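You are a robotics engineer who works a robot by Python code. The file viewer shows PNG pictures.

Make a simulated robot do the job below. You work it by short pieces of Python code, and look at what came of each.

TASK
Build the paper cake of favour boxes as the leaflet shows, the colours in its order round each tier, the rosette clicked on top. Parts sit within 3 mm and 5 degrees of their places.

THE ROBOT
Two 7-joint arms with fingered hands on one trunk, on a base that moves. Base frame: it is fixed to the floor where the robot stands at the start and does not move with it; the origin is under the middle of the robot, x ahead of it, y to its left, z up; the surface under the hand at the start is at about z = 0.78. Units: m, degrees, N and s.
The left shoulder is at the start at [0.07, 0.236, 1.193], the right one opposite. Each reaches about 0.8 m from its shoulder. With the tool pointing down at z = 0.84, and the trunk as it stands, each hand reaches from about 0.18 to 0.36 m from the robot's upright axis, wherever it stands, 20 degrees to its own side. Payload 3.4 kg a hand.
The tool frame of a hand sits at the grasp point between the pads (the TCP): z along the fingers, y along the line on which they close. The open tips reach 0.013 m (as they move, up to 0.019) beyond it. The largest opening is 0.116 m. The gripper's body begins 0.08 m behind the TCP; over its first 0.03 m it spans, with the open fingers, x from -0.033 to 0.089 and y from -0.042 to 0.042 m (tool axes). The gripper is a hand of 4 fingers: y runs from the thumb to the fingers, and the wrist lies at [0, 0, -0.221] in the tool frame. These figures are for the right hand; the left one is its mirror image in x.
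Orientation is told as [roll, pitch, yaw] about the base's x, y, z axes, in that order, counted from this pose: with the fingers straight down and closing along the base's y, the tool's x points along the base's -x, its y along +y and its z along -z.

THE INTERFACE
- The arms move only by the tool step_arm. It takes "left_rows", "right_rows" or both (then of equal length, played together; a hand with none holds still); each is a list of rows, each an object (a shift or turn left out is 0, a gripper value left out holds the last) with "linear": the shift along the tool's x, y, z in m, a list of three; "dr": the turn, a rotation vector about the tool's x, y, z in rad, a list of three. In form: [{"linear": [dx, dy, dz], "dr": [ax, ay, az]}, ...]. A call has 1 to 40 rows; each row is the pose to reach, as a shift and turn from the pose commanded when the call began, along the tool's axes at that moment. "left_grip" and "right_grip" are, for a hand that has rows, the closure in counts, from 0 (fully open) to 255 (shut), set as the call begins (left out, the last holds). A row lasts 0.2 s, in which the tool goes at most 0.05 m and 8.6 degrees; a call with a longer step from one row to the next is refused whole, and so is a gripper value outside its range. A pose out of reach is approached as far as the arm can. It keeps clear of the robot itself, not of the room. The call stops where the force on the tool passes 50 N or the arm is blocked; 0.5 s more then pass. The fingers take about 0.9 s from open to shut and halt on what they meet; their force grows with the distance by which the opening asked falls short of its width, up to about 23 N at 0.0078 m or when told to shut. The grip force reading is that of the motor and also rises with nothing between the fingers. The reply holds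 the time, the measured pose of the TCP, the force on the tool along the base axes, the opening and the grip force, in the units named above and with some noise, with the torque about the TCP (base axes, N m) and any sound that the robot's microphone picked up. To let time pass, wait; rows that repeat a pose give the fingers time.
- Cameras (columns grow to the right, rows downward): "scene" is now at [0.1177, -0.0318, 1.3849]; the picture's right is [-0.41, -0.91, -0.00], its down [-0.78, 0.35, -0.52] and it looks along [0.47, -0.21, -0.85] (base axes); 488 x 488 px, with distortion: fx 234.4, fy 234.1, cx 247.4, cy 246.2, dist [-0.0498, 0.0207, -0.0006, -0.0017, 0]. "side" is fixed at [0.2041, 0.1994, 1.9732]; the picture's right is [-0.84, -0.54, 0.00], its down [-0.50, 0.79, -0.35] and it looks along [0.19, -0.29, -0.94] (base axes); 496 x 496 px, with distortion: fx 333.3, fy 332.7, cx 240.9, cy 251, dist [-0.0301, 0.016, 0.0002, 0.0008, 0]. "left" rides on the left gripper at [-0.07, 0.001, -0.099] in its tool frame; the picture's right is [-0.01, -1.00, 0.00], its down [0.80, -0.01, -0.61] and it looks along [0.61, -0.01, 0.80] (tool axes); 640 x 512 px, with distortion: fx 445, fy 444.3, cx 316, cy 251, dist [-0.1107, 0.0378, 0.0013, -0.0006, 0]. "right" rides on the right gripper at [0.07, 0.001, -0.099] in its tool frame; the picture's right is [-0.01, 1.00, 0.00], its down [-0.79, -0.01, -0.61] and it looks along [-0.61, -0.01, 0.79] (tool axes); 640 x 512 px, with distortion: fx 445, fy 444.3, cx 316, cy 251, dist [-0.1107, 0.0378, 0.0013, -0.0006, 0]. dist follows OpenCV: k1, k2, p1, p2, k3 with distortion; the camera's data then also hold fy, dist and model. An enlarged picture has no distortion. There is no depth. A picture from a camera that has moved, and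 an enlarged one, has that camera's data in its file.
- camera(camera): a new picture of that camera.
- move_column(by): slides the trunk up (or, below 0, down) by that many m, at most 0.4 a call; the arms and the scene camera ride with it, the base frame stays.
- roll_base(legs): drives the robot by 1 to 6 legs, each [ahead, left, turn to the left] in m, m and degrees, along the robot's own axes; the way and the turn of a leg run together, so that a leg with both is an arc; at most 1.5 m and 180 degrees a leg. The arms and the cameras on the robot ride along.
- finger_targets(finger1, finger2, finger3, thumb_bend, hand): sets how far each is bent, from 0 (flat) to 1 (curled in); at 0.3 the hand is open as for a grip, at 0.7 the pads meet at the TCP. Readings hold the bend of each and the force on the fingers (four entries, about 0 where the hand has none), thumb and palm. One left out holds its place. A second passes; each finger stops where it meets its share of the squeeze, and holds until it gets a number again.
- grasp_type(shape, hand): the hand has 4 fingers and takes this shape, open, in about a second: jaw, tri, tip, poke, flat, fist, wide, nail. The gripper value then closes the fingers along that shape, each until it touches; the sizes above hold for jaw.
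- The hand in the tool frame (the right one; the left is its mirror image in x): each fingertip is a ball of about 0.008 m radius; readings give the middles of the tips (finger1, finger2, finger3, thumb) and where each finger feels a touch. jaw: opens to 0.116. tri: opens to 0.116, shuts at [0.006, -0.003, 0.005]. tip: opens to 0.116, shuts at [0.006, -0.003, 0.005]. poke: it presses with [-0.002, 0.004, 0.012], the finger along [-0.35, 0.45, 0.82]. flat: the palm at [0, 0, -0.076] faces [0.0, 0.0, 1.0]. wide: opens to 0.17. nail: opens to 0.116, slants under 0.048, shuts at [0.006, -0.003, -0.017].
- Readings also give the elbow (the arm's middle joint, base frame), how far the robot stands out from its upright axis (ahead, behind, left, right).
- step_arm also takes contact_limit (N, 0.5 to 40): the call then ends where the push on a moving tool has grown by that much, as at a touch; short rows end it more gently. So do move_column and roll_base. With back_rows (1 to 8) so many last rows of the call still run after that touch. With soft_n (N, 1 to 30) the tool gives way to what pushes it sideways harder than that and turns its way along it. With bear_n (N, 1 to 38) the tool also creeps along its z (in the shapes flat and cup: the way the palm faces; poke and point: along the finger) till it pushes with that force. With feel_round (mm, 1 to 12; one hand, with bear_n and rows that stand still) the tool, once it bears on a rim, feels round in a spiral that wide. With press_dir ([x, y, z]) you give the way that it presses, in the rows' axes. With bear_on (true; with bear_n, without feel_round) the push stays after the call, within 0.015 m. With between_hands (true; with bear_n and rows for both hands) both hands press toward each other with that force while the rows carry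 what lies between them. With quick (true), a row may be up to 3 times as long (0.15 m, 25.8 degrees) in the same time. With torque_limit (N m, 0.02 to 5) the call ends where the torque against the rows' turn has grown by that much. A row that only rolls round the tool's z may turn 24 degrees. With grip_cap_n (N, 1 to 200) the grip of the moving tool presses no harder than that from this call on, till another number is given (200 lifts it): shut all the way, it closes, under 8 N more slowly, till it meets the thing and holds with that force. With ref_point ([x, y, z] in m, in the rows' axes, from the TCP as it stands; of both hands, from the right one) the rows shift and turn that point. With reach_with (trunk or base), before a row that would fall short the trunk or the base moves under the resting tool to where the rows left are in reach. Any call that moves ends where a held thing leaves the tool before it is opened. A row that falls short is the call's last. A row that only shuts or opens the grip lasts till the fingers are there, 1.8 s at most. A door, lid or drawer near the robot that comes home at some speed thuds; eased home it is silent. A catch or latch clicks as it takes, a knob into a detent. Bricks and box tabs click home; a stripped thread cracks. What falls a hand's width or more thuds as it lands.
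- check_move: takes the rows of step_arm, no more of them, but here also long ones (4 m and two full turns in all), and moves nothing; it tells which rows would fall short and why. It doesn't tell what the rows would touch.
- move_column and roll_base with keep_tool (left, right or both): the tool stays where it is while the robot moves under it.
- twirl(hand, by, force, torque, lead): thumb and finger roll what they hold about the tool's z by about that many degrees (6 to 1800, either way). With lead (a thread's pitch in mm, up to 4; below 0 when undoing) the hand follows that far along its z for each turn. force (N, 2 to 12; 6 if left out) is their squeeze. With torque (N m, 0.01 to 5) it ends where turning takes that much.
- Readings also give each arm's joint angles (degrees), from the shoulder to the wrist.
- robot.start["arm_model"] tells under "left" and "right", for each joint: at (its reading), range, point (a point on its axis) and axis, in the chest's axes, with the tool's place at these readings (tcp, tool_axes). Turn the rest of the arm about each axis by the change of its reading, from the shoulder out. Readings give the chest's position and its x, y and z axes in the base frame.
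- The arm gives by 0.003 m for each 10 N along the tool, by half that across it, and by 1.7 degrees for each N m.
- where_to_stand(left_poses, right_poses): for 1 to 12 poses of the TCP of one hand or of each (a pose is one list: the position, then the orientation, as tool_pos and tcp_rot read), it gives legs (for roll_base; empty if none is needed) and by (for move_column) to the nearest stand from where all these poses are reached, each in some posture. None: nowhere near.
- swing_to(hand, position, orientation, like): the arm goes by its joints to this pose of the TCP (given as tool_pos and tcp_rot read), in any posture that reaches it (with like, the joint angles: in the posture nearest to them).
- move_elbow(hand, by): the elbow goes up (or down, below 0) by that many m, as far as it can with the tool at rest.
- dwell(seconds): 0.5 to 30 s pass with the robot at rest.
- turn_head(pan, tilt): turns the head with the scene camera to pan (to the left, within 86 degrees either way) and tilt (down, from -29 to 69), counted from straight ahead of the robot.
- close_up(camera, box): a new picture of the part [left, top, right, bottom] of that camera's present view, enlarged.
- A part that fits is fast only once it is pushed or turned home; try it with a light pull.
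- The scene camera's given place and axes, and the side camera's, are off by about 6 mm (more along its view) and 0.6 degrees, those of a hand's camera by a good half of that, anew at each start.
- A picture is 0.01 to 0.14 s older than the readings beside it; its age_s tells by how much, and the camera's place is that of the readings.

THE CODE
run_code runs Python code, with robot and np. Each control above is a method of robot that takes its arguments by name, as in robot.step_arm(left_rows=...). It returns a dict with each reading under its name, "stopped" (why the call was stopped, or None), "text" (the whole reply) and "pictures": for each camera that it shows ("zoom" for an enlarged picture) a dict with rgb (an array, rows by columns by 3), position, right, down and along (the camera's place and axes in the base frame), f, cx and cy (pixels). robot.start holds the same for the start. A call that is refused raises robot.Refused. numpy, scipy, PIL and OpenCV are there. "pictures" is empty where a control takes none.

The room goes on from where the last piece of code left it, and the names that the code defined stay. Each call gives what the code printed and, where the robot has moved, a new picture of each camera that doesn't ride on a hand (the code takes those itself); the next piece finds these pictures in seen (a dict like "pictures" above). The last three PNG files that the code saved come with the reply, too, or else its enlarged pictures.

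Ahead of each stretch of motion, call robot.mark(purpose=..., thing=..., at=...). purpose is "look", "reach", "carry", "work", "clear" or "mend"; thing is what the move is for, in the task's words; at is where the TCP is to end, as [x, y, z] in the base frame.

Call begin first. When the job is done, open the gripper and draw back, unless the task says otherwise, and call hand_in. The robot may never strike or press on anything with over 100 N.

Request:
begin()

```text
The code runs in /workdir/runs/start0.
t: 0.0
left_tool_pos: [0.4065, -0.0692, 1.0542]
left_tcp_rot: [0.1, 0.1, 0.0]
left_ft_force: [-0.1, 0.4, 0.5]
left_torque: [0.01, 0.0, 0.0]
left_width: 0.1159
left_finger_force: 0.0
left_shape: jaw
left_bend: [0.3, 0.3, 0.3, 0.3]
left_finger forces: [0.0, 0.0, 0.0, 0.0, 0.1, 0.0]
left_fingertips: [[-0.0193, 0.0657, 0.0051], [0.0184, 0.0664, 0.0053], [0.0181, -0.0661, 0.0056], [-0.0189, -0.067, 0.0054]]
left_joint angles: [99.7, 4.5, -85.8, 87.1, -80.6, 95.4, -6.6]
left_elbow: [0.3427, 0.2284, 1.2396]
right_tool_pos: [0.2788, -0.3856, 1.0948]
right_tcp_rot: [0.1, 0.1, 0.0]
right_ft_force: [-0.7, -0.5, -0.2]
right_torque: [-0.01, -0.02, -0.02]
right_width: 0.1159
right_finger_force: 0.0
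right_shape: jaw
right_bend: [0.3, 0.3, 0.3, 0.3]
right_finger forces: [0.0, 0.1, 0.1, 0.0, 0.0, 0.0]
right_fingertips: [[0.0183, 0.066, 0.0048], [-0.0184, 0.0668, 0.004], [-0.0186, -0.0661, 0.0049], [0.0191, -0.0661, 0.0057]]
right_joint angles: [63.5, 112.9, -40.8, 133.5, 114.4, -100.2, -62.8]
right_elbow: [0.0031, -0.4946, 1.2549]
trunk travel left (down, up): [-0.7, 0.24]
robot x, y, heading: [-0.0017, -0.0022, 0.2]
stands out: [0.501, 0.263, 0.296, 0.569]
chest position: [0.0021, -0.0008, 1.1935]
chest axes: [[1.0, 0.0, -0.0019], [0.0, 1.0, 0.0017], [0.0019, -0.0017, 1.0]]
head pan, tilt: [-24.3, 58.5]
at 0 s; pictures: scene, side
```

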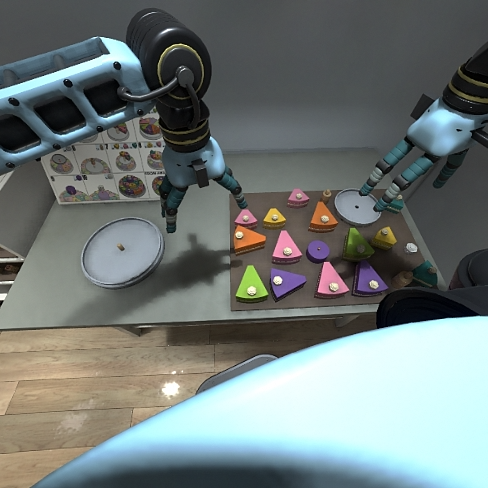

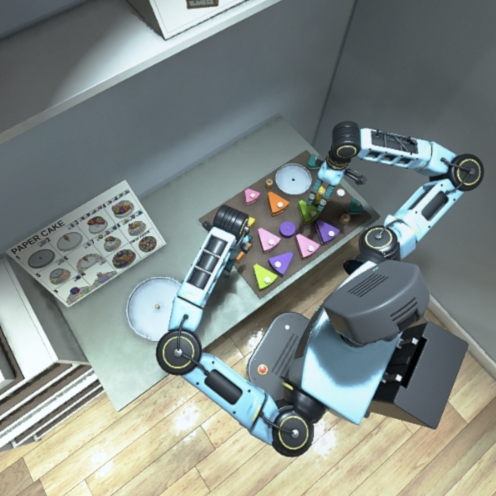

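```python
from PIL import Image
import cv2, os
def save(p, name):
    Image.fromarray(np.asarray(p['rgb']).astype(np.uint8)).save(name)
print(robot.start.keys())
print(robot.start['arm_model'])
r=robot.close_up(camera='side', box=[0,165,170,335]); save(r['pictures']['zoom'],'leaf.png')
print({k:v for k,v in r['pictures']['zoom'].items() if k!='rgb'}, r['pictures']['zoom']['rgb'].shape)
r=robot.close_up(camera='scene', box=[220,170,450,330]); save(r['pictures']['zoom'],'mat.png')
r=robot.close_up(camera='scene', box=[40,100,180,210]); save(r['pictures']['zoom'],'leaf2.png')
```

```text
dict_keys(['stopped', 'text', 't', 'left_tool_pos', 'left_tcp_rot', 'left_ft_force', 'left_torque', 'left_width', 'left_finger_force', 'left_shape', 'left_bend', 'left_finger forces', 'left_fingertips', 'left_joint angles', 'left_elbow', 'right_tool_pos', 'right_tcp_rot', 'right_ft_force', 'right_torque', 'right_width', 'right_finger_force', 'right_shape', 'right_bend', 'right_finger forces', 'right_fingertips', 'right_joint angles', 'right_elbow', 'trunk travel left (down, up)', 'robot x, y, heading', 'stands out', 'chest position', 'chest axes', 'head pan, tilt', 'pictures', 'arm_model'])
{'left': {'at': [99.68, 4.52, -85.77, 87.11, -80.62, 95.36, -6.62], 'range': [[-66.0, 170.0], [-23.0, 147.0], [-147.0, 147.0], [2.0, 144.0], [-164.0, 164.0], [-115.0, 115.0], [-172.0, 172.0]], 'point': [[0.0677, 0.1712, -0.0001], [0.0677, 0.2381, -0.0002], [0.1484, 0.2446, 0.0137], [0.3383, 0.2312, 0.0486], [0.3774, 0.1389, 0.0627], [0.4011, -0.0652, 0.0826], [0.4012, -0.0653, 0.0276]], 'axis': [[0.0, -1.0, 0.0017], [-0.17, 0.0016, 0.9854], [-0.9824, -0.0791, -0.1693], [0.1753, -0.0752, -0.9816], [-0.1144, 0.9888, -0.0962], [0.9933, 0.1152, 0.0026], [-0.0029, 0.0024, 1.0]], 'slides': [False, False, False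, False, False, False, False], 'tcp': [0.4017, -0.0657, -0.1388], 'tool_axes': [[-1.0, 0.0, -0.0029], [0.0, 1.0, -0.0024], [0.0029, -0.0024, -1.0]]}, 'right': {'at': [63.47, 112.92, -40.75, 133.48, 114.43, -100.18, -62.85], 'range': [[-66.0, 170.0], [-23.0, 147.0], [-147.0, 147.0], [2.0, 144.0], [-164.0, 164.0], [-115.0, 115.0], [-172.0, 172.0]], 'point': [[0.0677, -0.1672, 0.0005], [0.0677, -0.2341, 0.0006], [0.0391, -0.3096, 0.015], [-0.0026, -0.4932, 0.0602], [0.0925, -0.4737, 0.0893], [0.2731, -0.3809, 0.126], [0.2733, -0.381, 0.071]], 'axis': [[0.0, -1.0, 0.0017], [-0.4449, -0.0015, -0.8956], [-0.3488, -0.9207, 0.1748], [-0.3343, 0.2965, 0.8946], [0.8753, 0.4495, 0.1781], [0.4563, -0.8898, 0.0033], [0.0028, -0.0023, -1.0]], 'slides': [False, False, False, False, False, False, False], 'tcp': [0.2737, -0.3814, -0.0954], 'tool_axes': [[-1.0, 0.0001, -0.0028], [0.0001, 1.0, -0.0023], [0.0028, -0.0023, -1.0]]}}
{'position': array([0.2041, 0.1994, 1.9732]), 'right': array([-0.8434, -0.5373,  0.    ]), 'down': array([-0.5037,  0.7906, -0.3482]), 'along': array([ 0.1871, -0.2937, -0.9374]), 'f': 953.4, 'cx': 699.1, 'cy': 250.9, 'age_s': 0.021} (496, 496, 3)
at 0 s; pictures: leaf.png, mat.png, leaf2.png
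```

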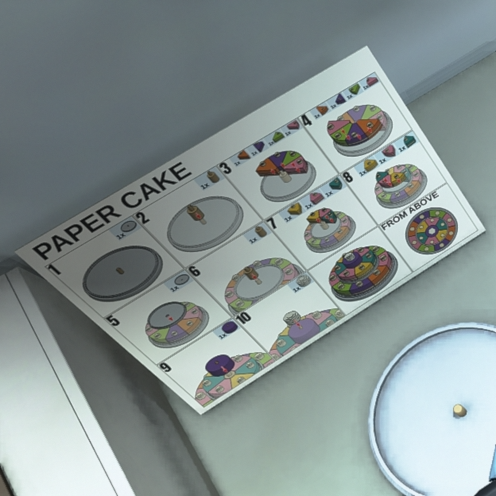

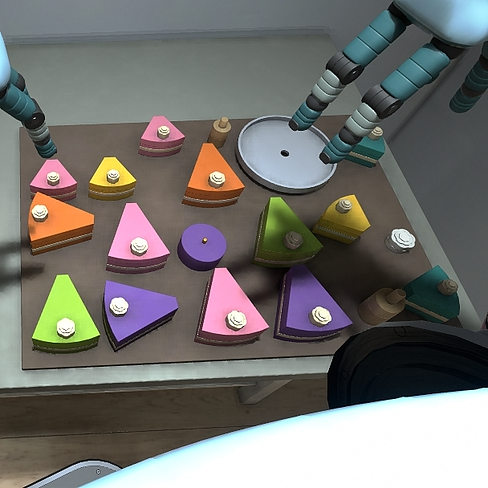

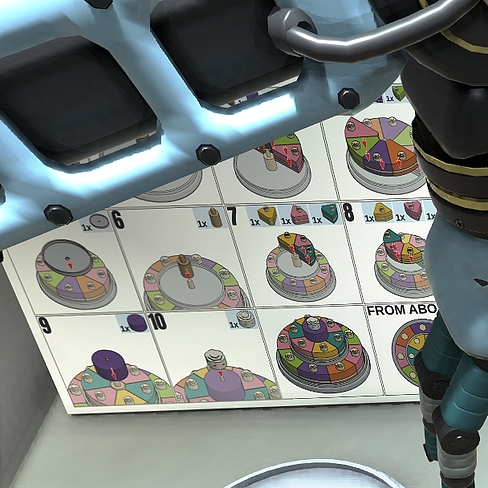

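```python
def zoom(cam, box, name=None, scale=2):
    r=robot.close_up(camera=cam, box=box); p=r['pictures']['zoom']
    if name:
        im=Image.fromarray(np.asarray(p['rgb']).astype(np.uint8))
        im=im.resize((im.width*scale, im.height*scale), Image.BICUBIC); im.save(name)
    return p
z1=zoom('side',[78,180,160,262],'a.png')
z2=zoom('side',[92,215,174,297],'b.png')
z3=zoom('side',[20,215,112,307],'c.png')
```

```text
at 0 s; pictures: a.png, b.png, c.png
```

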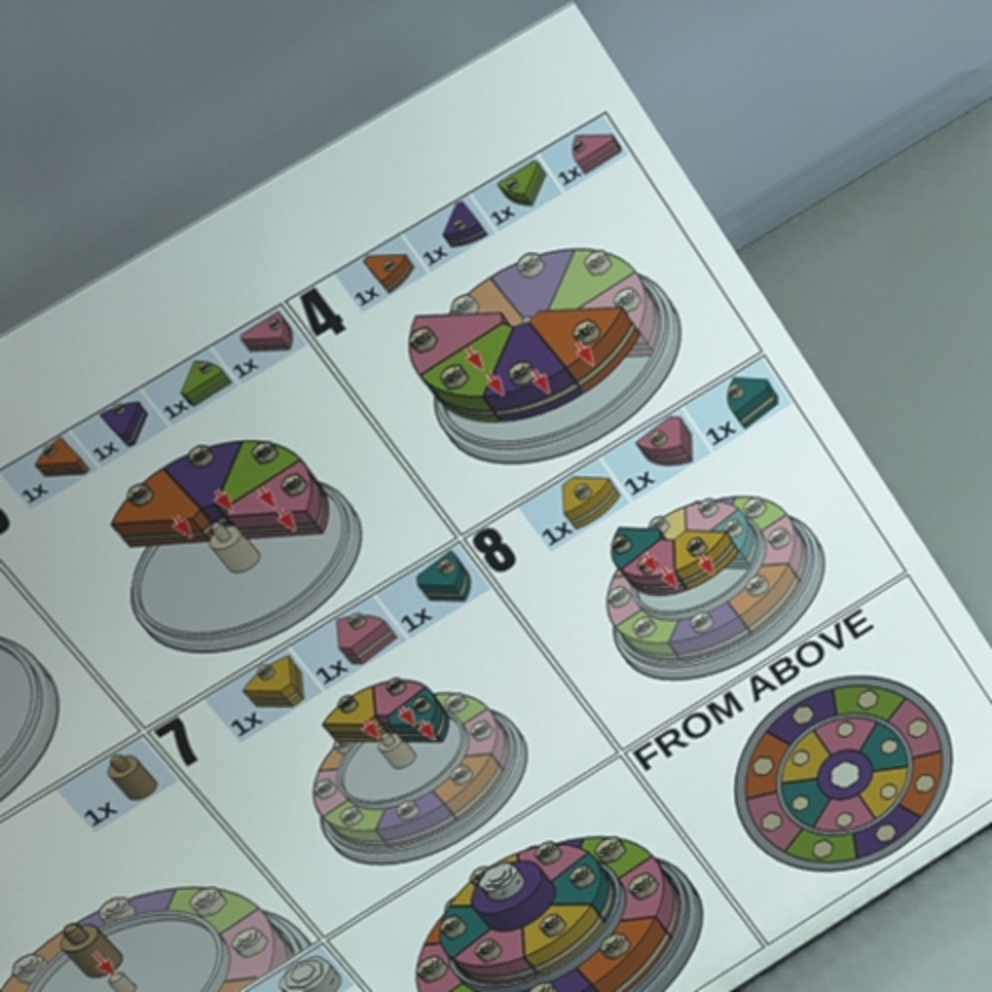

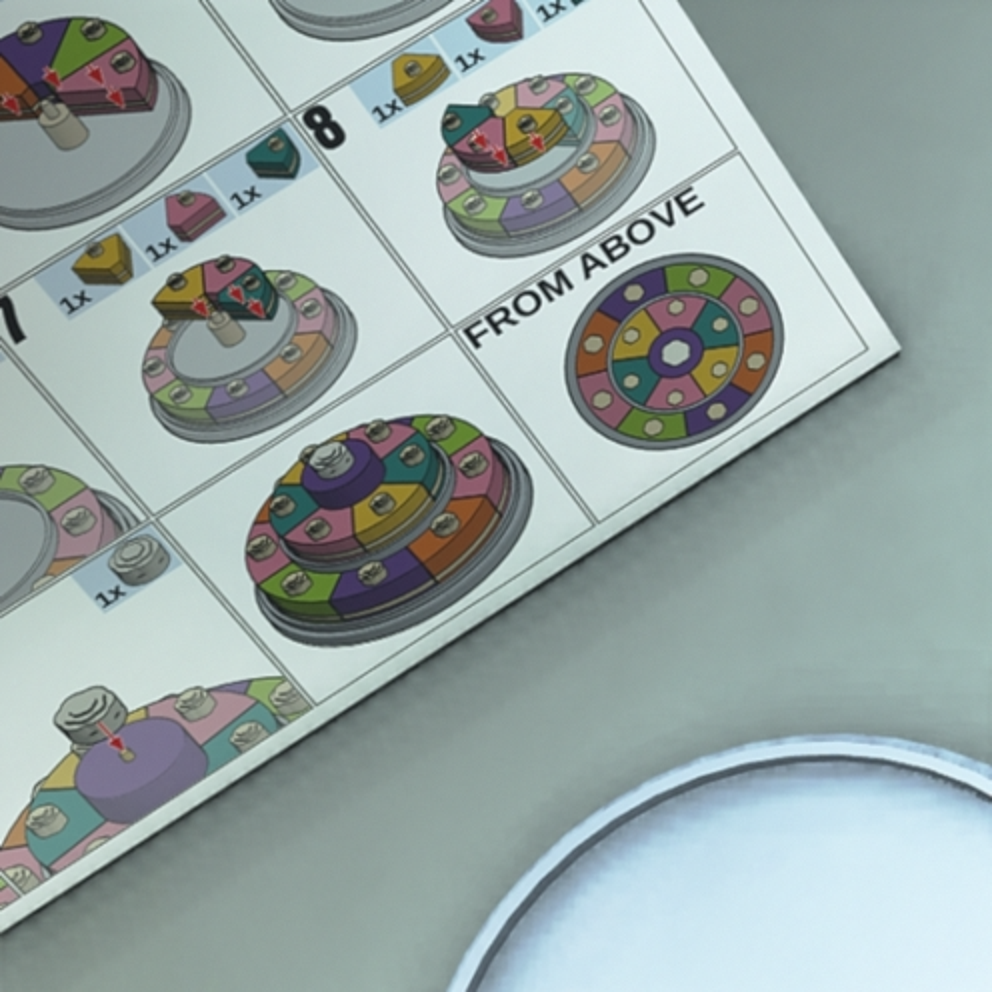

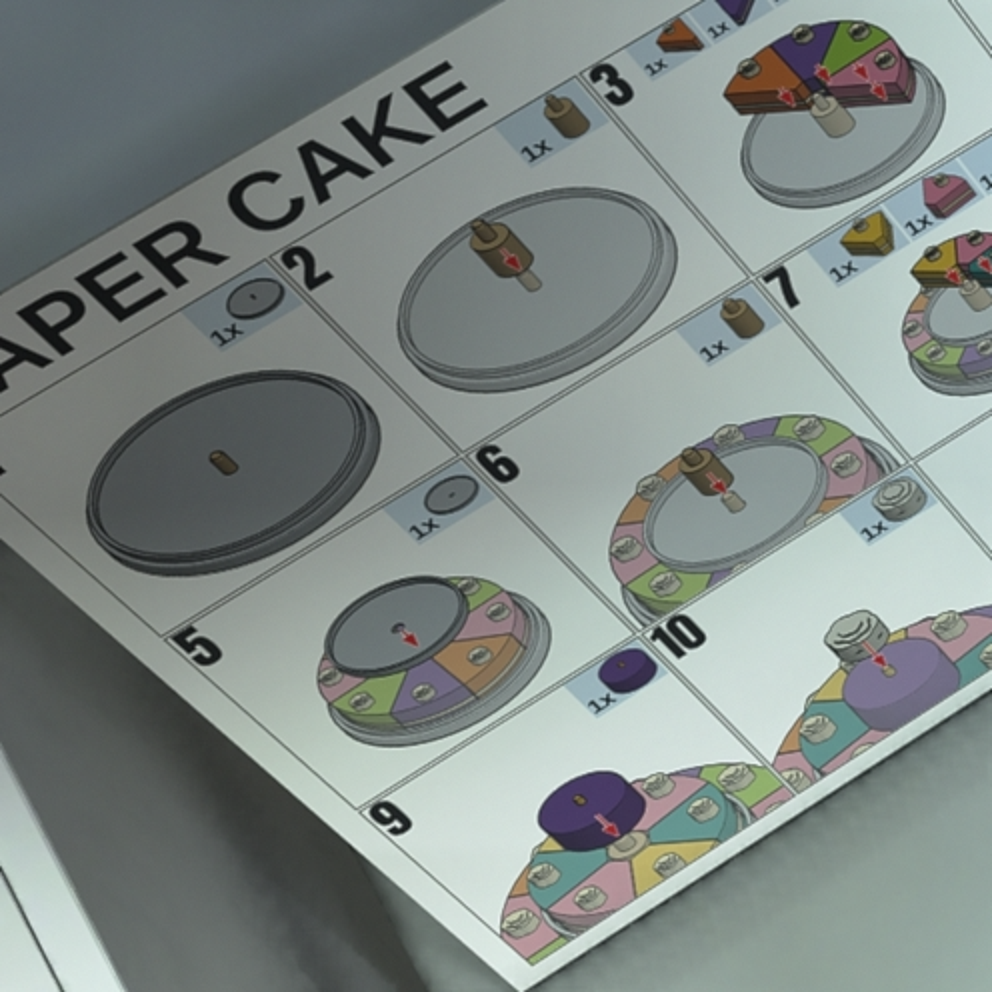

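```python
def cam(name, fn=None, scale=1):
    r=robot.camera(camera=name); p=r['pictures'][name]
    if fn:
        im=Image.fromarray(np.asarray(p['rgb']).astype(np.uint8))
        if scale!=1: im=im.resize((int(im.width*scale), int(im.height*scale)), Image.BICUBIC)
        im.save(fn)
    return p
L0=cam('left','a.png',1.5); R0=cam('right','b.png',1.5)
print({k:v for k,v in L0.items() if k!='rgb'})
print({k:v for k,v in R0.items() if k!='rgb'})
S0=zoom('side',[215,145,385,315],'c.png')
```

```text
{'position': array([ 0.4761, -0.0686,  1.1521]), 'right': array([ 9.7e-03, -1.0e+00,  3.0e-04]), 'down': array([-0.7931, -0.0075,  0.609 ]), 'along': array([-0.609 , -0.0061, -0.7931]), 'f': 445.0, 'cx': 316.0, 'cy': 251.0, 'fy': 444.3, 'dist': array([-0.1107,  0.0378,  0.0013, -0.0006,  0.    ]), 'model': 'radial', 'age_s': 0.037}
{'position': array([ 0.2081, -0.3849,  1.1948]), 'right': array([0.0101, 1.    , 0.0013]), 'down': array([ 0.7954, -0.0088,  0.6061]), 'along': array([ 0.606 , -0.0052, -0.7954]), 'f': 445.0, 'cx': 316.0, 'cy': 251.0, 'fy': 444.3, 'dist': array([-0.1107,  0.0378,  0.0013, -0.0006,  0.    ]), 'model': 'radial', 'age_s': 0.039}
at 0 s; pictures: a.png, b.png, c.png
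```

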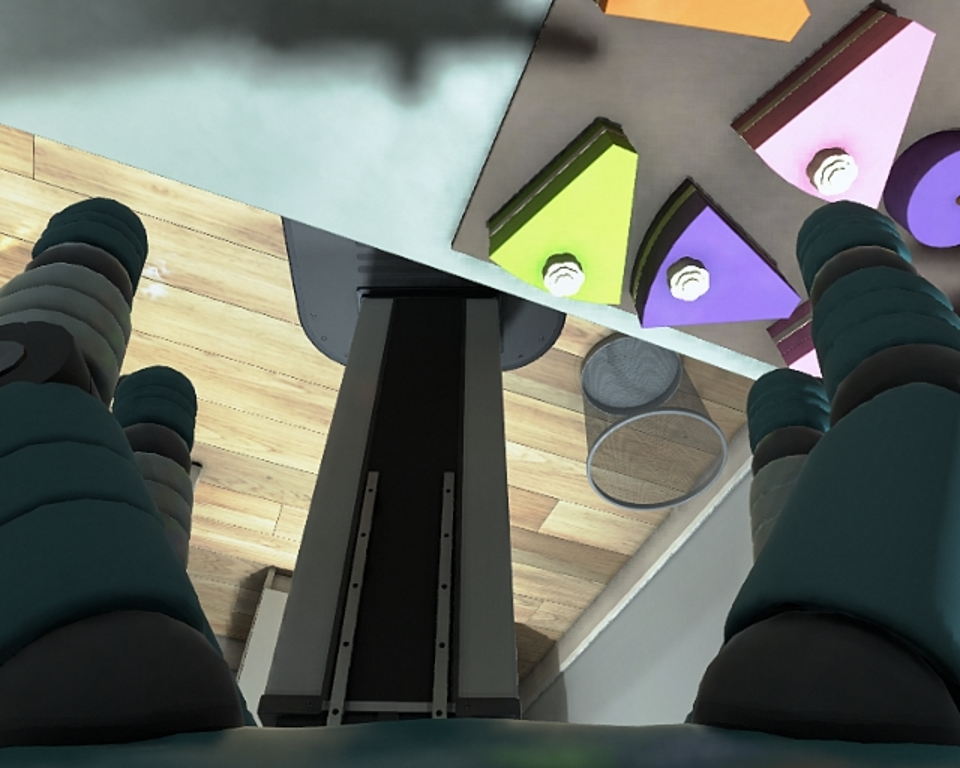

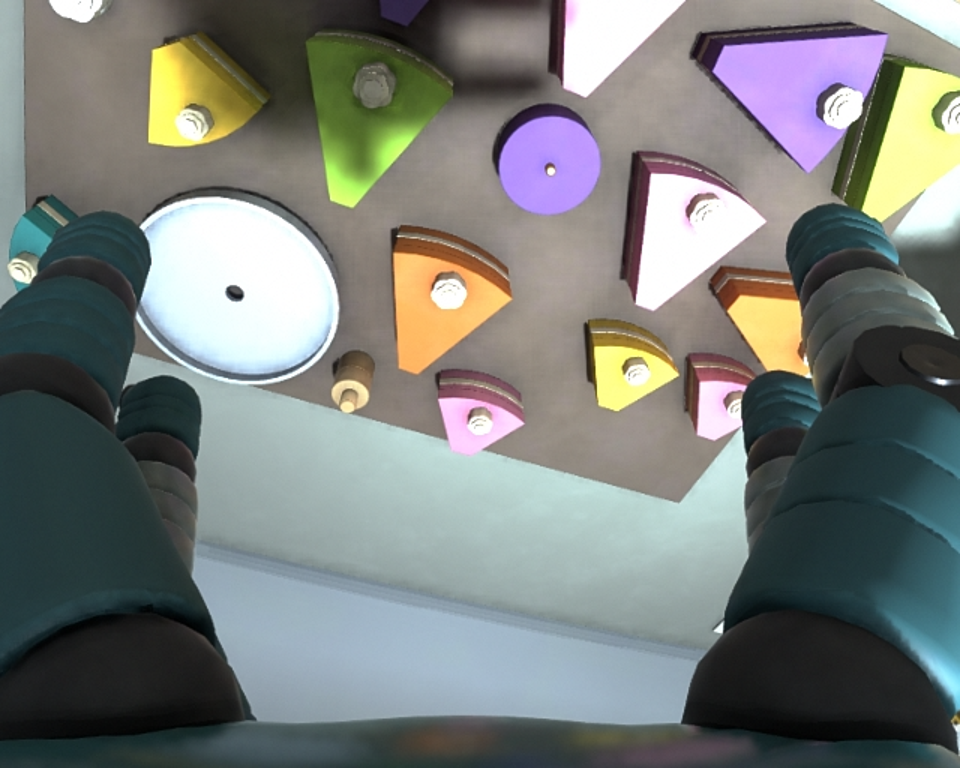

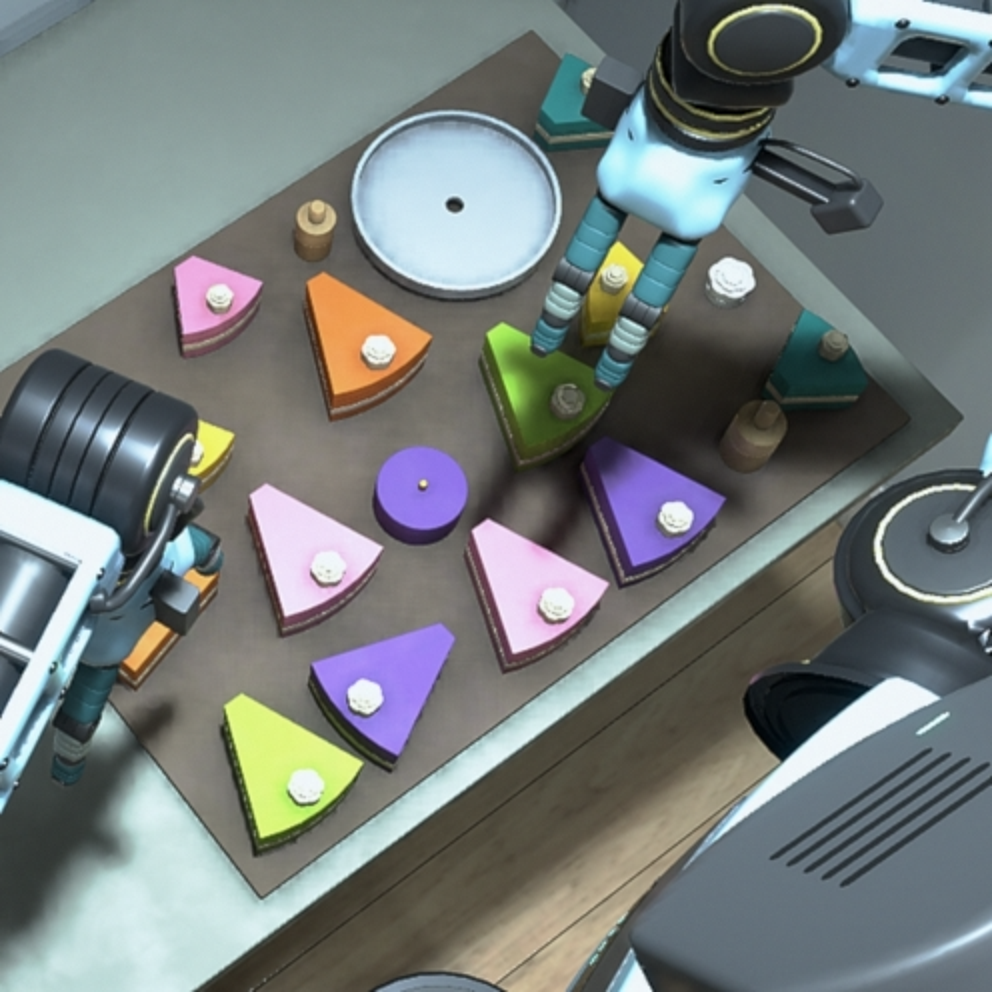

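```python
from scipy.spatial.transform import Rotation as Rot
from scipy.optimize import least_squares
def Kd(p):
    K=np.array([[p['f'],0,p['cx']],[0,p.get('fy',p['f']),p['cy']],[0,0,1.]])
    d=np.array(p.get('dist',np.zeros(5)),float)
    return K,d
def Rc(p): return np.array([p['right'],p['down'],p['along']],float)
def proj(p,P):
    P=np.atleast_2d(np.array(P,float)); K,d=Kd(p)
    Q=(P-p['position'])@Rc(p).T
    x=Q[:,0]/Q[:,2]; y=Q[:,1]/Q[:,2]; r2=x*x+y*y
    rad=1+d[0]*r2+d[1]*r2**2+d[4]*r2**3
    xd=x*rad+2*d[2]*x*y+d[3]*(r2+2*x*x); yd=y*rad+d[2]*(r2+2*y*y)+2*d[3]*x*y
    return np.c_[K[0,0]*xd+K[0,2],K[1,1]*yd+K[1,2]]
def rays(p,uv):
    K,d=Kd(p); uv=np.atleast_2d(np.array(uv,float))
    n=cv2.undistortPointsIter(uv.reshape(-1,1,2),K,d,None,None,(3,50,1e-9)).reshape(-1,2)
    D=np.c_[n,np.ones(len(n))]@Rc(p); return D/np.linalg.norm(D,axis=1)[:,None]
def onz(p,uv,z):
    D=rays(p,uv); t=(z-p['position'][2])/D[:,2]; return p['position']+D*t[:,None]
def tri(obs):
    A=np.zeros((3,3)); b=np.zeros(3)
    for p,uv in obs:
        d=rays(p,uv)[0]; M=np.eye(3)-np.outer(d,d); A+=M; b+=M@p['position']
    X=np.linalg.solve(A,b)
    return X,[float(np.linalg.norm(np.cross(rays(p,uv)[0],X-p['position']))) for p,uv in obs]
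def ortho(p,z,x0,x1,y0,y1,res=0.0005):
    # top view: up = +x, left = +y
    xs=np.arange(x1,x0,-res); ys=np.arange(y1,y0,-res)
    X,Y=np.meshgrid(xs,ys,indexing='ij')
    uv=proj(p,np.c_[X.ravel(),Y.ravel(),np.full(X.size,z)])
    return cv2.remap(np.asarray(p['rgb']).astype(np.uint8),uv[:,0].reshape(X.shape).astype(np.float32),uv[:,1].reshape(X.shape).astype(np.float32),cv2.INTER_CUBIC)
np.set_printoptions(precision=4,suppress=True,linewidth=160)
C0=zoom('scene',[225,175,345,315],'a.png')
C1=zoom('scene',[325,175,445,315],'b.png')
C2=zoom('scene',[72,202,172,302],'c.png')
for p in (C0,C1,C2,S0): print({k:v for k,v in p.items() if k!='rgb'},p['rgb'].shape)
```

```text
{'position': array([ 0.1177, -0.0318,  1.3849]), 'right': array([-0.4122, -0.9111, -0.0007]), 'down': array([-0.7777,  0.3523, -0.5207]), 'along': array([ 0.4747, -0.2141, -0.8537]), 'f': 805.4, 'cx': 112.4, 'cy': 247.9, 'age_s': 0.024} (488, 488, 3)
{'position': array([ 0.1177, -0.0318,  1.3849]), 'right': array([-0.4122, -0.9111, -0.0007]), 'down': array([-0.7777,  0.3523, -0.5207]), 'along': array([ 0.4747, -0.2141, -0.8537]), 'f': 791.4, 'cx': -232.6, 'cy': 247.6, 'age_s': 0.024} (488, 488, 3)
{'position': array([ 0.1177, -0.0318,  1.3849]), 'right': array([-0.4122, -0.9111, -0.0007]), 'down': array([-0.7777,  0.3523, -0.5207]), 'along': array([ 0.4747, -0.2141, -0.8537]), 'f': 1107.3, 'cx': 845.1, 'cy': 215.5, 'age_s': 0.024} (488, 488, 3)
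{'position': array([0.2041, 0.1994, 1.9732]), 'right': array([-0.8434, -0.5373,  0.    ]), 'down': array([-0.5037,  0.7906, -0.3482]), 'along': array([ 0.1871, -0.2937, -0.9374]), 'f': 964.5, 'cx': 75.7, 'cy': 309.4, 'age_s': 0.021} (496, 496, 3)
at 0 s; pictures: a.png, b.png, c.png
```

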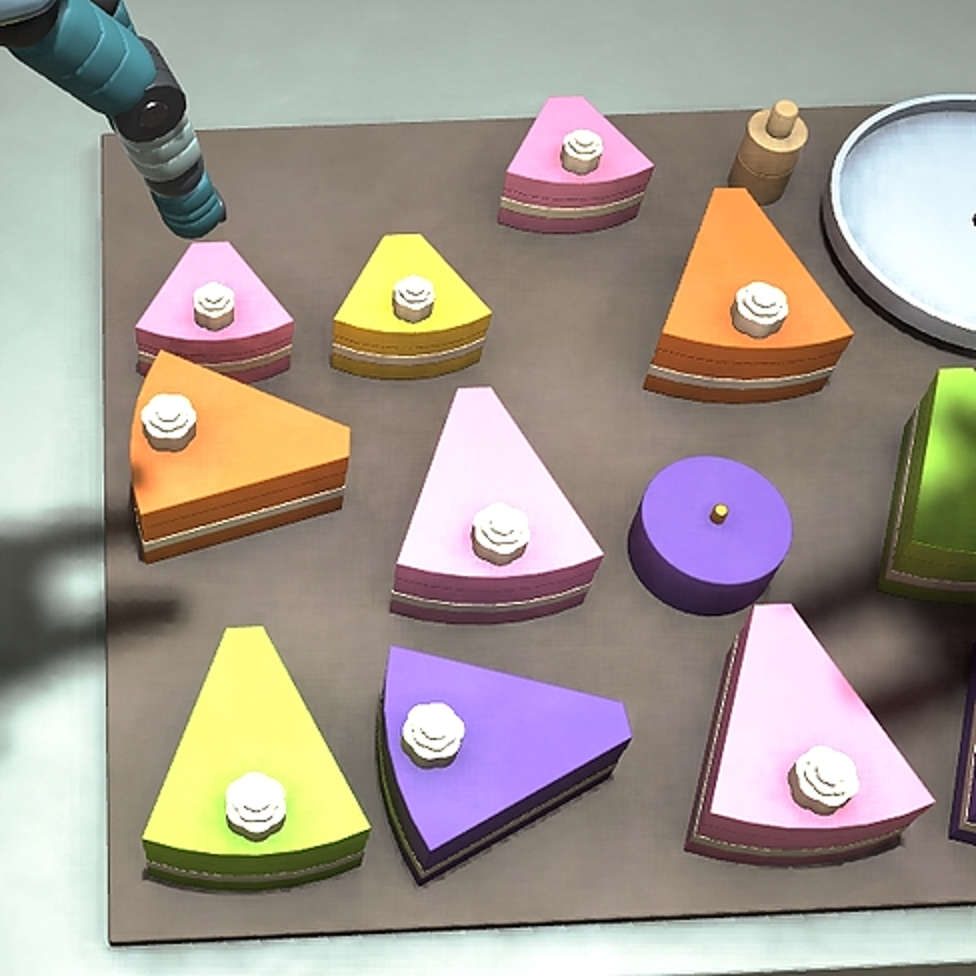

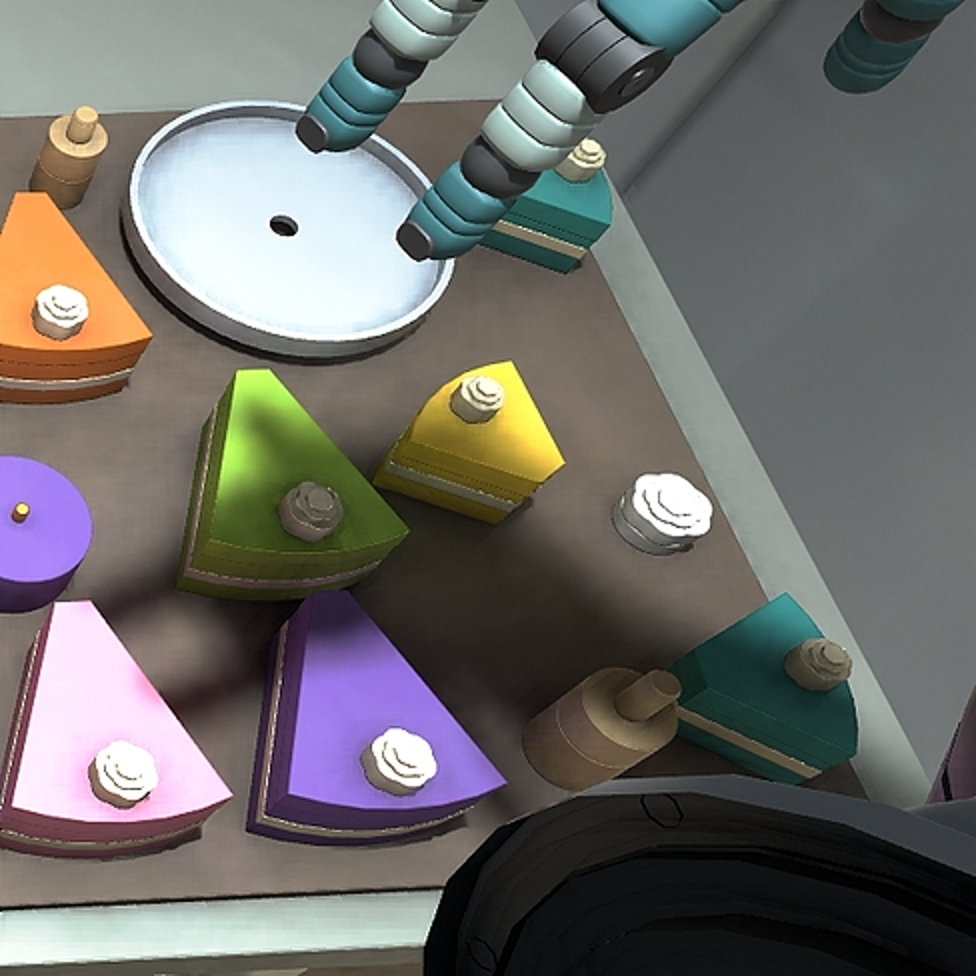

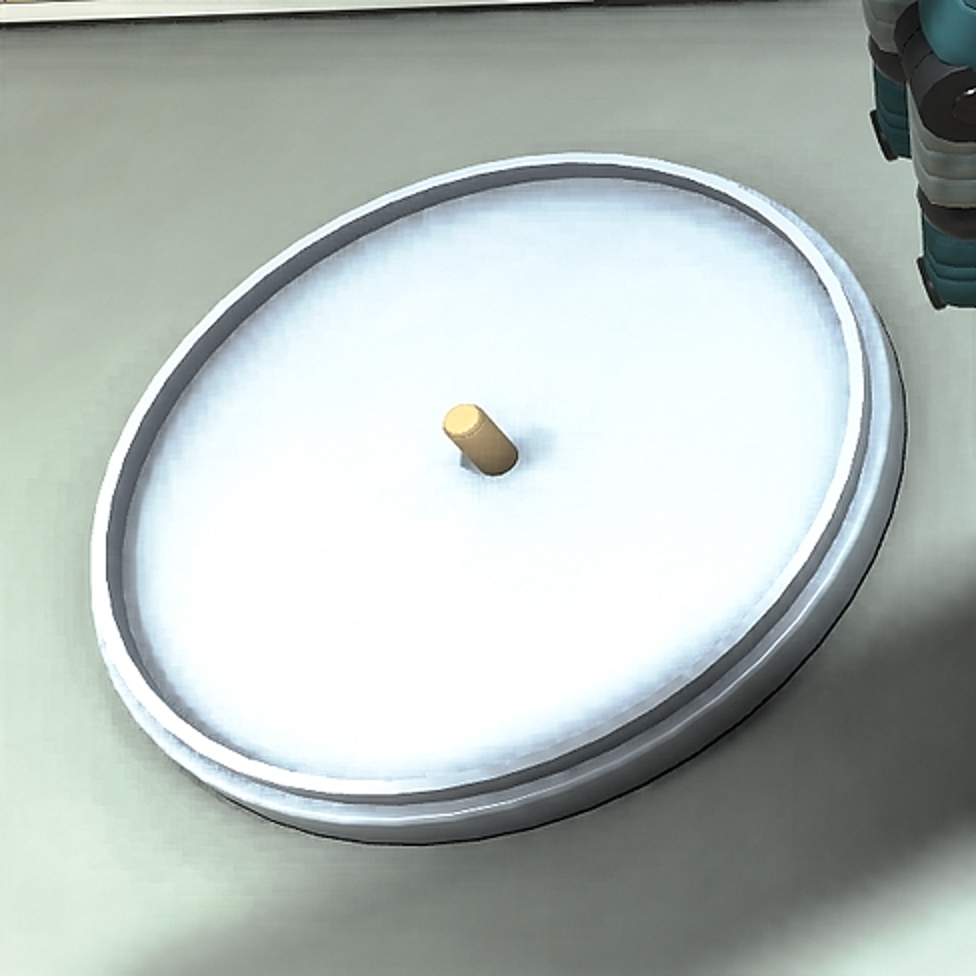

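```python
def u2(u,v,s=2): return ((u+.5)/s-.5,(v+.5)/s-.5)
def T(name,*obs):
    X,e=tri(obs); print(name,X,np.round(np.array(e)*1000,1)); return X
a=T('G1 OR',(C0,u2(370,829)),(S0,u2(363,763)),(L0,u2(620,304,1.5)))
b=T('G1 OL',(C0,u2(143,838)),(L0,u2(489,258,1.5)))
c=T('G1 TR',(C0,u2(262,626)),(S0,u2(243,694)),(L0,u2(638,153,1.5)))
T('mat NL',(C0,u2(110,941)),(S0,u2(262,897)),(L0,u2(452,247,1.5)))
T('mat FL',(C0,u2(103,134)),(R0,u2(680,502,1.5)))
T('pink OR',(C0,u2(604,555)),(S0,u2(382,548)),(R0,u2(650,171,1.5)))
T('pink OL',(C0,u2(397,564)),(R0,u2(767,220,1.5)))
T('pink TL',(C0,u2(458,388)),(S0,u2(249,495)),(R0,u2(653,310,1.5)))
T('pink TR',(C0,u2(490,387)),(S0,u2(267,484)),(R0,u2(636,304,1.5)))
T('round peg',(C0,u2(720,511)),(S0,u2(423,484)),(R0,u2(550,171,1.5)))
T('hole',(C1,u2(284,225)),(S0,u2(454,204)),(R0,u2(235,293,1.5)))
T('post2 top',(C0,u2(785,108)),(S0,u2(317,207)),(R0,u2(347,406,1.5)))
T('post1 top',(C1,u2(665,685)),(S0,u2(768,410)))
T('spink OR',(C0,u2(654,167)),(S0,u2(263,282)),(R0,u2(438,397,1.5)))
T('spink OL',(C0,u2(506,172)),(R0,u2(524,423,1.5)))
T('spink TL',(C0,u2(550,97)),(S0,u2(175,267)),(R0,u2(472,456,1.5)))
T('rosette',(C1,u2(672,503)),(S0,u2(731,277)))
Sp=zoom('side',[118,268,200,350],'a.png')
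```

```text
G1 OR [ 0.2761 -0.1562  0.8225] [6.7 5.9 1.4]
G1 OL [ 0.3086 -0.0818  0.8291] [3.5 3.5]
G1 TR [ 0.3644 -0.154   0.8244] [8.  7.4 3. ]
mat NL [ 0.2893 -0.0584  0.779 ] [6.2 5.7 1.9]
mat FL [ 0.652  -0.2079  0.8024] [3.2 3.2]
pink OR [ 0.3366 -0.2863  0.8344] [6.8 8.7 2.8]
pink OL [ 0.3654 -0.2162  0.8402] [0.1 0.1]
pink TL [ 0.4276 -0.2717  0.8364] [7.  9.1 2.4]
pink TR [ 0.4216 -0.2836  0.8384] [6.6 8.9 2.7]
round peg [ 0.3371 -0.3413  0.8308] [6.2 8.8 3.8]
hole [ 0.419  -0.5378  0.8274] [6.4 8.2 1.9]
post2 top [ 0.4922 -0.47    0.8549] [7.4 9.  2.4]
post1 top [ 0.1671 -0.4542  0.9107] [4.9 4.9]
spink OR [ 0.4986 -0.4105  0.837 ] [7.2 8.7 2. ]
spink OL [ 0.5212 -0.3528  0.8414] [1.9 1.9]
spink TL [ 0.5544 -0.388   0.8385] [7.9 9.1 1.8]
rosette [ 0.2297 -0.5633  0.856 ] [4.9 4.9]
at 0 s; pictures: a.png
```

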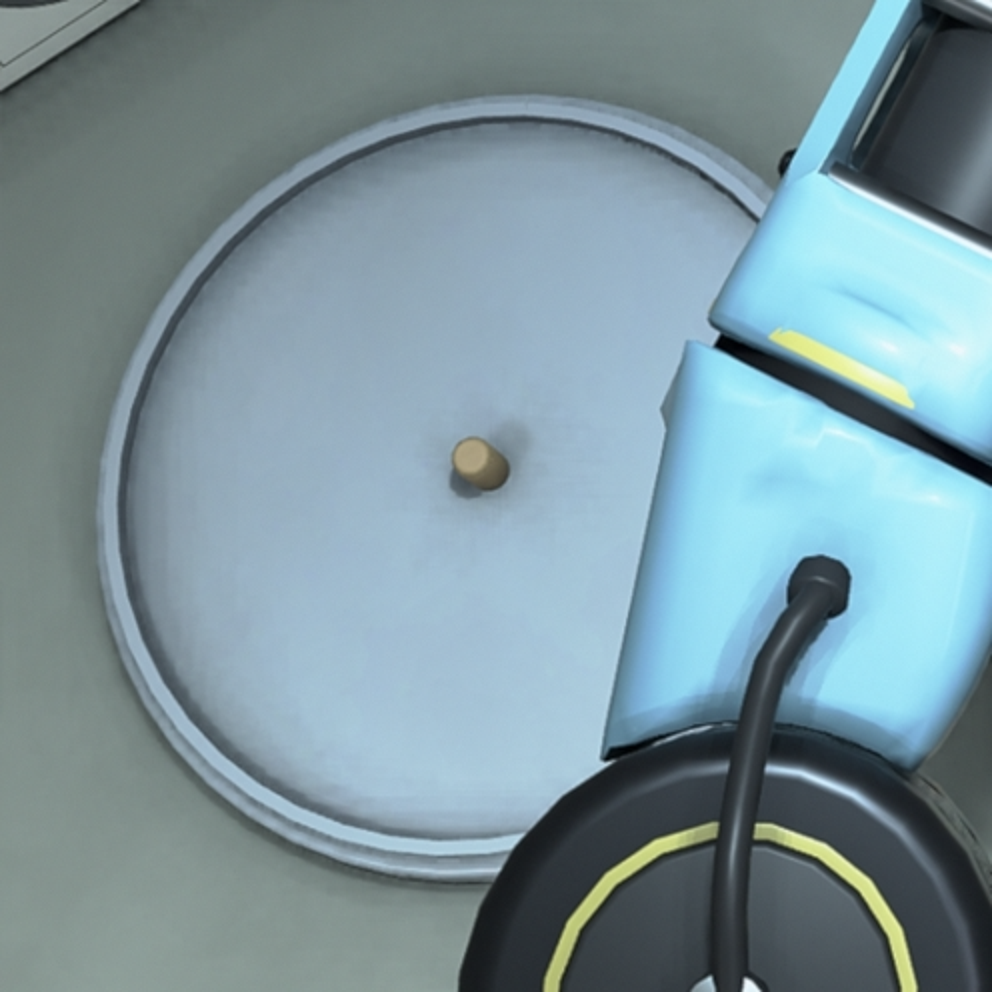

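```python
obs={
'C0':(C0,2,{'G1.TL':(225,627),'G1.TR':(262,626),'G1.OL':(143,838),'G1.OR':(370,829),
 'V1.TL':(624,703),'V1.TR':(632,736),'V1.OL':(391,645),'V1.OR':(429,850),
 'P1.TL':(458,388),'P1.TR':(490,387),'P1.OL':(397,564),'P1.OR':(604,555),
 'O1.TL':(349,427),'O1.TR':(350,456),'O1.OL':(160,350),'O1.OR':(140,514),
 'O2.TL':(715,188),'O2.TR':(746,188),'O2.OL':(661,335),'O2.OR':(854,334),
 'P2.TL':(753,604),'P2.TR':(791,604),'P2.OL':(712,813),'P2.OR':(936,801),
 'p1.TL':(194,242),'p1.TR':(228,242),'p1.OL':(136,325),'p1.OR':(294,321),
 'y1.TL':(386,235),'y1.TR':(419,234),'y1.OL':(333,319),'y1.OR':(491,314),
 'p2.TL':(550,97),'p2.TR':(582,96),'p2.OL':(506,172),'p2.OR':(654,167),
 'm.NL':(110,941),'m.FL':(103,134),'x.rpeg':(720,511),'x.post2':(785,108)}),
'C1':(C1,2,{'G2.TL':(237,370),'G2.TR':(271,369),'G2.OL':(209,541),'G2.OR':(410,532),
 'V2.TL':(310,594),'V2.TR':(347,591),'V2.OL':(289,796),'V2.OR':(506,785),
 'y2.TL':(565,463),'y2.TR':(541,484),'y2.OL':(512,361),'y2.OR':(408,434),'x.hole':(284,225),'x.post1':(665,685),'x.ros':(672,503)}),
'C2':(C2,2,{'x.peg':(462,419)}),
'Sp':(Sp,2,{'x.peg':(471,456)}),
'S0':(S0,2,{'G1.TL':(224,706),'G1.TR':(243,694),'G1.OR':(363,763),
 'V1.TL':(441,623),'V1.TR':(455,637),'V1.OL':(310,665),'V1.OR':(397,759),
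 'P1.TL':(249,495),'P1.TR':(267,484),'P1.OL':(284,623),'P1.OR':(382,548),
 'P2.TL':(470,531),'P2.TR':(489,519),'P2.OL':(510,659),'P2.OR':(609,585),
 'V2.TL':(587,448),'V2.TR':(606,437),'V2.OL':(628,571),'V2.OR':(726,498),
 'O2.TL':(306,282),'O2.TR':(324,272),'O2.OL':(334,403),'O2.OR':(432,336),
 'G2.TL':(485,332),'G2.TR':(503,322),
 'p2.TL':(175,267),'p2.TR':(193,256),'p2.OL':(185,338),'p2.OR':(263,282),
 'm.NL':(262,897),'m.FR':(533,31),'m.NR':(911,420),'x.rpeg':(423,484),'x.hole':(454,204),'x.post2':(317,207),'x.post1':(768,410),'x.ros':(731,277)}),
'R0':(R0,1.5,{'P1.OR':(650,171),'P1.OL':(767,220),'P1.TL':(653,310),'P1.TR':(636,304),
 'O2.OR':(393,252),'O2.OL':(512,297),'O2.TL':(418,374),'O2.TR':(398,368),
 'G2.OR':(306,42),'G2.OL':(453,90),'G2.TL':(353,207),'G2.TR':(331,202),
 'p2.OR':(438,397),'p2.OL':(524,423),'p2.TL':(472,456),'p2.TR':(453,451),
 'y1.OR':(593,343),'y1.OL':(680,375),'y1.TL':(617,411),'y1.TR':(599,405),
 'V1.OR':(887,33),'V1.OL':(809,172),'m.FL':(680,502),'x.rpeg':(550,171),'x.hole':(235,293),'x.post2':(347,406)}),
'L0':(L0,1.5,{'G1.TL':(616,141),'G1.TR':(638,153),'G1.OL':(489,258),'G1.OR':(620,304),
 'V1.OL':(705,205),'V1.OR':(643,328),'V1.TL':(803,301),'P1.TL':(914,20),'P1.TR':(936,32),'m.NL':(452,247)})}
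camof={'C0':'scene','C1':'scene','C2':'scene','S0':'side','Sp':'side','R0':'right','L0':'left'}
def corr(p,c):
    q=dict(p); R=Rc(p); U,_,Vt=np.linalg.svd(R); R=U@Vt
    q['position']=np.array(p['position'])+c[:3]@R
    Rn=Rot.from_rotvec(c[3:6]).as_matrix().T@R
    q['right'],q['down'],q['along']=Rn
    return q
names=sorted({n for v in obs.values() for n in v[2]})
def cls(n):
    o=n.split('.')[0]
    return 'm' if o=='m' else 'x' if o=='x' else 'B' if o[0].isupper() else 's'
X0=[]
for n in names:
    k=[k for k in obs if n in obs[k][2]][0]; p,s,d=obs[k]
    X0.append(onz(p,u2(*d[n],s),0.79 if cls(n)=='m' else 0.825)[0])
cams=['scene','side','right','left']
sig={'scene':(0.004,0.4),'side':(0.004,0.4),'right':(0.002,0.22),'left':(0.002,0.22)}
def res(v):
    c={k:v[6*i:6*i+6] for i,k in enumerate(cams)}; zs=dict(zip('mBs',v[24:27])); X=v[27:].reshape(-1,3)
    r=[]
    for k,(p,s,d) in obs.items():
        q=corr(p,c[camof[k]]); idx=[names.index(n) for n in d]
        r.append(((proj(q,X[idx])-np.array([u2(*d[n],s) for n in d]))/0.7).ravel())
    r.append([(X[i,2]-zs[cls(n)])/0.0002 for i,n in enumerate(names) if cls(n)!='x'])
    for k in cams: r.append(c[k][:3]/sig[k][0]/np.array([1,1,1.5])); r.append(c[k][3:]/np.radians(sig[k][1]))
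    return np.concatenate(r)
sol=least_squares(res,np.r_[np.zeros(24),0.79,0.82,0.82,np.ravel(X0)],loss='soft_l1')
v=sol.x; CC={k:v[6*i:6*i+6] for i,k in enumerate(cams)}
for k in cams: print(k,CC[k][:3]*1000,np.degrees(CC[k][3:]))
print('z',v[24:27],'rms',np.sqrt(np.mean(res(v)**2)))
PT=dict(zip(names,v[27:].reshape(-1,3)))
for n in names:
    if cls(n) in 'mx': print(n,PT[n])
for o in sorted({n.split('.')[0] for n in names if cls(n) in 'Bs'}):
    TL,TR,OL,OR=[PT[o+'.'+k][:2] for k in ('TL','TR','OL','OR')]
    ax=(OL+OR)/2-(TL+TR)/2
    print(o,'tip',(TL+TR)/2,'ang',round(np.degrees(np.arctan2(ax[1],ax[0])),1),'len',round(np.linalg.norm(ax)*1000,1),'wt',round(np.linalg.norm(TL-TR)*1000,1),'wo',round(np.linalg.norm(OL-OR)*1000,1))
```

```text
scene [-1.7683  5.187  12.1582] [-0.1215 -0.5527 -0.4187]
side [ 0.2981 -6.1533 -4.5218] [ 0.0188 -0.2426  0.0082]
right [ 0.3587  0.8727 -0.7074] [ 0.3272 -0.0969  0.0026]
left [0.2789 0.1687 1.952 ] [ 0.0969 -0.0617  0.0574]
z [0.7818 0.8257 0.8195] rms 0.6850229397285176
m.FL [ 0.6665 -0.2009  0.7818]
m.FR [ 0.4623 -0.7246  0.7818]
m.NL [ 0.2917 -0.0568  0.7818]
m.NR [ 0.0884 -0.5807  0.7818]
x.hole [ 0.4356 -0.554   0.7949]
x.peg [0.5826 0.167  0.8145]
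x.post1 [ 0.1752 -0.4946  0.8492]
x.post2 [ 0.5073 -0.4779  0.8324]
x.ros [ 0.243  -0.6034  0.7992]
x.rpeg [ 0.3434 -0.342   0.8172]
G1 tip [ 0.3694 -0.145 ] ang 159.1 len 81.4 wt 13.6 wo 80.2
G2 tip [ 0.3592 -0.4644] ang 158.5 len 81.9 wt 14.1 wo 80.3
O1 tip [ 0.4283 -0.2181] ang 62.0 len 81.0 wt 14.0 wo 80.2
O2 tip [ 0.4813 -0.4334] ang 155.1 len 81.7 wt 14.3 wo 81.3
P1 tip [ 0.4314 -0.2766] ang 158.9 len 81.3 wt 13.3 wo 81.0
P2 tip [ 0.2968 -0.3326] ang 159.1 len 81.1 wt 14.6 wo 80.6
V1 tip [ 0.278  -0.2581] ang 73.1 len 81.6 wt 12.9 wo 79.8
V2 tip [ 0.2602 -0.4256] ang 159.0 len 81.0 wt 14.8 wo 80.3
p1 tip [ 0.5517 -0.2104] ang 158.8 len 45.0 wt 15.1 wo 67.8
p2 tip [ 0.5654 -0.3984] ang 158.9 len 45.9 wt 15.2 wo 68.1
y1 tip [ 0.5213 -0.2899] ang 158.8 len 45.9 wt 14.8 wo 69.0
y2 tip [ 0.2691 -0.5491] ang 10.7 len 46.3 wt 16.6 wo 66.6
at 0 s; pictures: none, as the robot has not moved
```

```python
AM=robot.start['arm_model']
def rotm(a,t):
    a=np.array(a,float); a/=np.linalg.norm(a); K=np.array([[0,-a[2],a[1]],[a[2],0,-a[0]],[-a[1],a[0],0]])
    return np.eye(3)+np.sin(t)*K+(1-np.cos(t))*K@K
class Arm:
    def __init__(s,h):
        m=AM[h]; s.q0=np.array(m['at']); s.rng=np.array(m['range']); s.P=np.array(m['point']); s.A=np.array(m['axis']); s.A/=np.linalg.norm(s.A,axis=1)[:,None]
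        s.t=np.array(m['tcp']); U,_,Vt=np.linalg.svd(np.array(m['tool_axes']).T); s.R=U@Vt
    def fk(s,q,full=False):
        R=np.eye(3); t=np.zeros(3); ps=[]; ax=[]
        for i in range(7):
            ps.append(R@s.P[i]+t); ax.append(R@s.A[i])
            Ri=rotm(s.A[i],np.radians(q[i]-s.q0[i])); t=t+R@(s.P[i]-Ri@s.P[i]); R=R@Ri
        if full: return R@s.t+t,R@s.R,np.array(ps),np.array(ax)
        return R@s.t+t,R@s.R
ARM={h:Arm(h) for h in ('left','right')}
for h in ARM:
    p,R,ps,ax=ARM[h].fk(np.zeros(7),True); print(h,p,'\n',R,'\n',ps,'\n',ax)
Rdown=np.diag([-1.,1,-1])
def Rof(rpy): return Rot.from_euler('xyz',rpy,degrees=True).as_matrix()@Rdown
def rpyof(R): return Rot.from_matrix(R@Rdown.T).as_euler('xyz',degrees=True)
st=robot.start
def rowto(p0,R0_,p1,R1): return {'linear':(R0_.T@(np.array(p1)-p0)).tolist(),'dr':Rot.from_matrix(R0_.T@R1).as_rotvec().tolist()}
pr=np.array(st['right_tool_pos']); Rr=Rof(st['right_tcp_rot'])
for tgt in ([0.5,-0.3,0.84],[0.58,-0.2,0.84],[0.42,-0.64,0.84],[0.45,0.1,0.84],[0.35,0.15,0.84]):
    r=robot.check_move(right_rows=[rowto(pr,Rr,tgt,Rof([0,0,0]))]); print(tgt,r['text'])
print(r.keys())
```

```text
left [ 0.0692  0.2368 -0.7987] 
 [[-0.      1.      0.0019]
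 [ 1.      0.     -0.0016]
 [-0.0016  0.0019 -1.    ]] 
 [[ 0.0677  0.1712 -0.0001]
 [ 0.0677  0.2381 -0.0002]
 [ 0.0679  0.238  -0.0824]
 [ 0.0969  0.2376 -0.2737]
 [ 0.0685  0.2375 -0.3709]
 [ 0.0688  0.2371 -0.5773]
 [ 0.0689  0.2371 -0.6323]] 
 [[ 0.     -1.      0.0017]
 [ 1.     -0.0001  0.0019]
 [-0.0018  0.0017  1.    ]
 [ 0.     -1.      0.0016]
 [-0.0018  0.0016  1.    ]
 [-0.0001 -1.      0.0016]
 [-0.0019  0.0016  1.    ]]
right [ 0.0692 -0.2353 -0.7978] 
 [[-0.0003  1.      0.002 ]
 [ 1.      0.0003 -0.0017]
 [-0.0017  0.002  -1.    ]] 
 [[ 0.0677 -0.1672  0.0005]
 [ 0.0677 -0.2341  0.0006]
 [ 0.0679 -0.2343 -0.0814]
 [ 0.0969 -0.2345 -0.2728]
 [ 0.0684 -0.2347 -0.3701]
 [ 0.0688 -0.235  -0.5764]
 [ 0.0689 -0.2351 -0.6314]] 
 [[ 0.     -1.      0.0017]
 [-1.      0.     -0.002 ]
 [ 0.002  -0.0017 -1.    ]
 [ 0.0002 -1.      0.0017]
 [ 0.002  -0.0017 -1.    ]
 [ 0.0004 -1.      0.0017]
 [ 0.002  -0.0017 -1.    ]]
[0.5, -0.3, 0.84] every row is in reach
right fingertips at the last pose, as now bent (base frame): [[0.479, -0.233, 0.837], [0.517, -0.233, 0.837], [0.517, -0.365, 0.837], [0.479, -0.365, 0.837]]
[0.58, -0.2, 0.84] every row is in reach
right fingertips at the last pose, as now bent (base frame): [[0.559, -0.133, 0.837], [0.597, -0.133, 0.837], [0.597, -0.265, 0.837], [0.559, -0.265, 0.837]]
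[0.42, -0.64, 0.84] every row is in reach
right fingertips at the last pose, as now bent (base frame): [[0.399, -0.573, 0.837], [0.437, -0.573, 0.837], [0.437, -0.705, 0.837], [0.399, -0.705, 0.837]]
[0.45, 0.1, 0.84] right hand would fall short: row 1 (row 1: the arm would meet the other arm; short by 0.285 m and 0.0 degrees; the last pose is in reach with the trunk moved by 0.1 m; with reach_with the robot looks for a place from which the rows are in reach)
right fingertips at the last pose, as now bent (base frame): [[0.429, 0.167, 0.836], [0.467, 0.167, 0.836], [0.467, 0.035, 0.836], [0.429, 0.035, 0.836]]
[0.35, 0.15, 0.84] every row is in reach
right fingertips at the last pose, as now bent (base frame): [[0.329, 0.217, 0.836], [0.367, 0.217, 0.836], [0.367, 0.085, 0.836], [0.329, 0.085, 0.836]]
dict_keys(['stopped', 'text', 'every row is in reach', 'right fingertips at the last pose, as now bent (base frame)', 'pictures'])
at 0 s; pictures: scene, side
```

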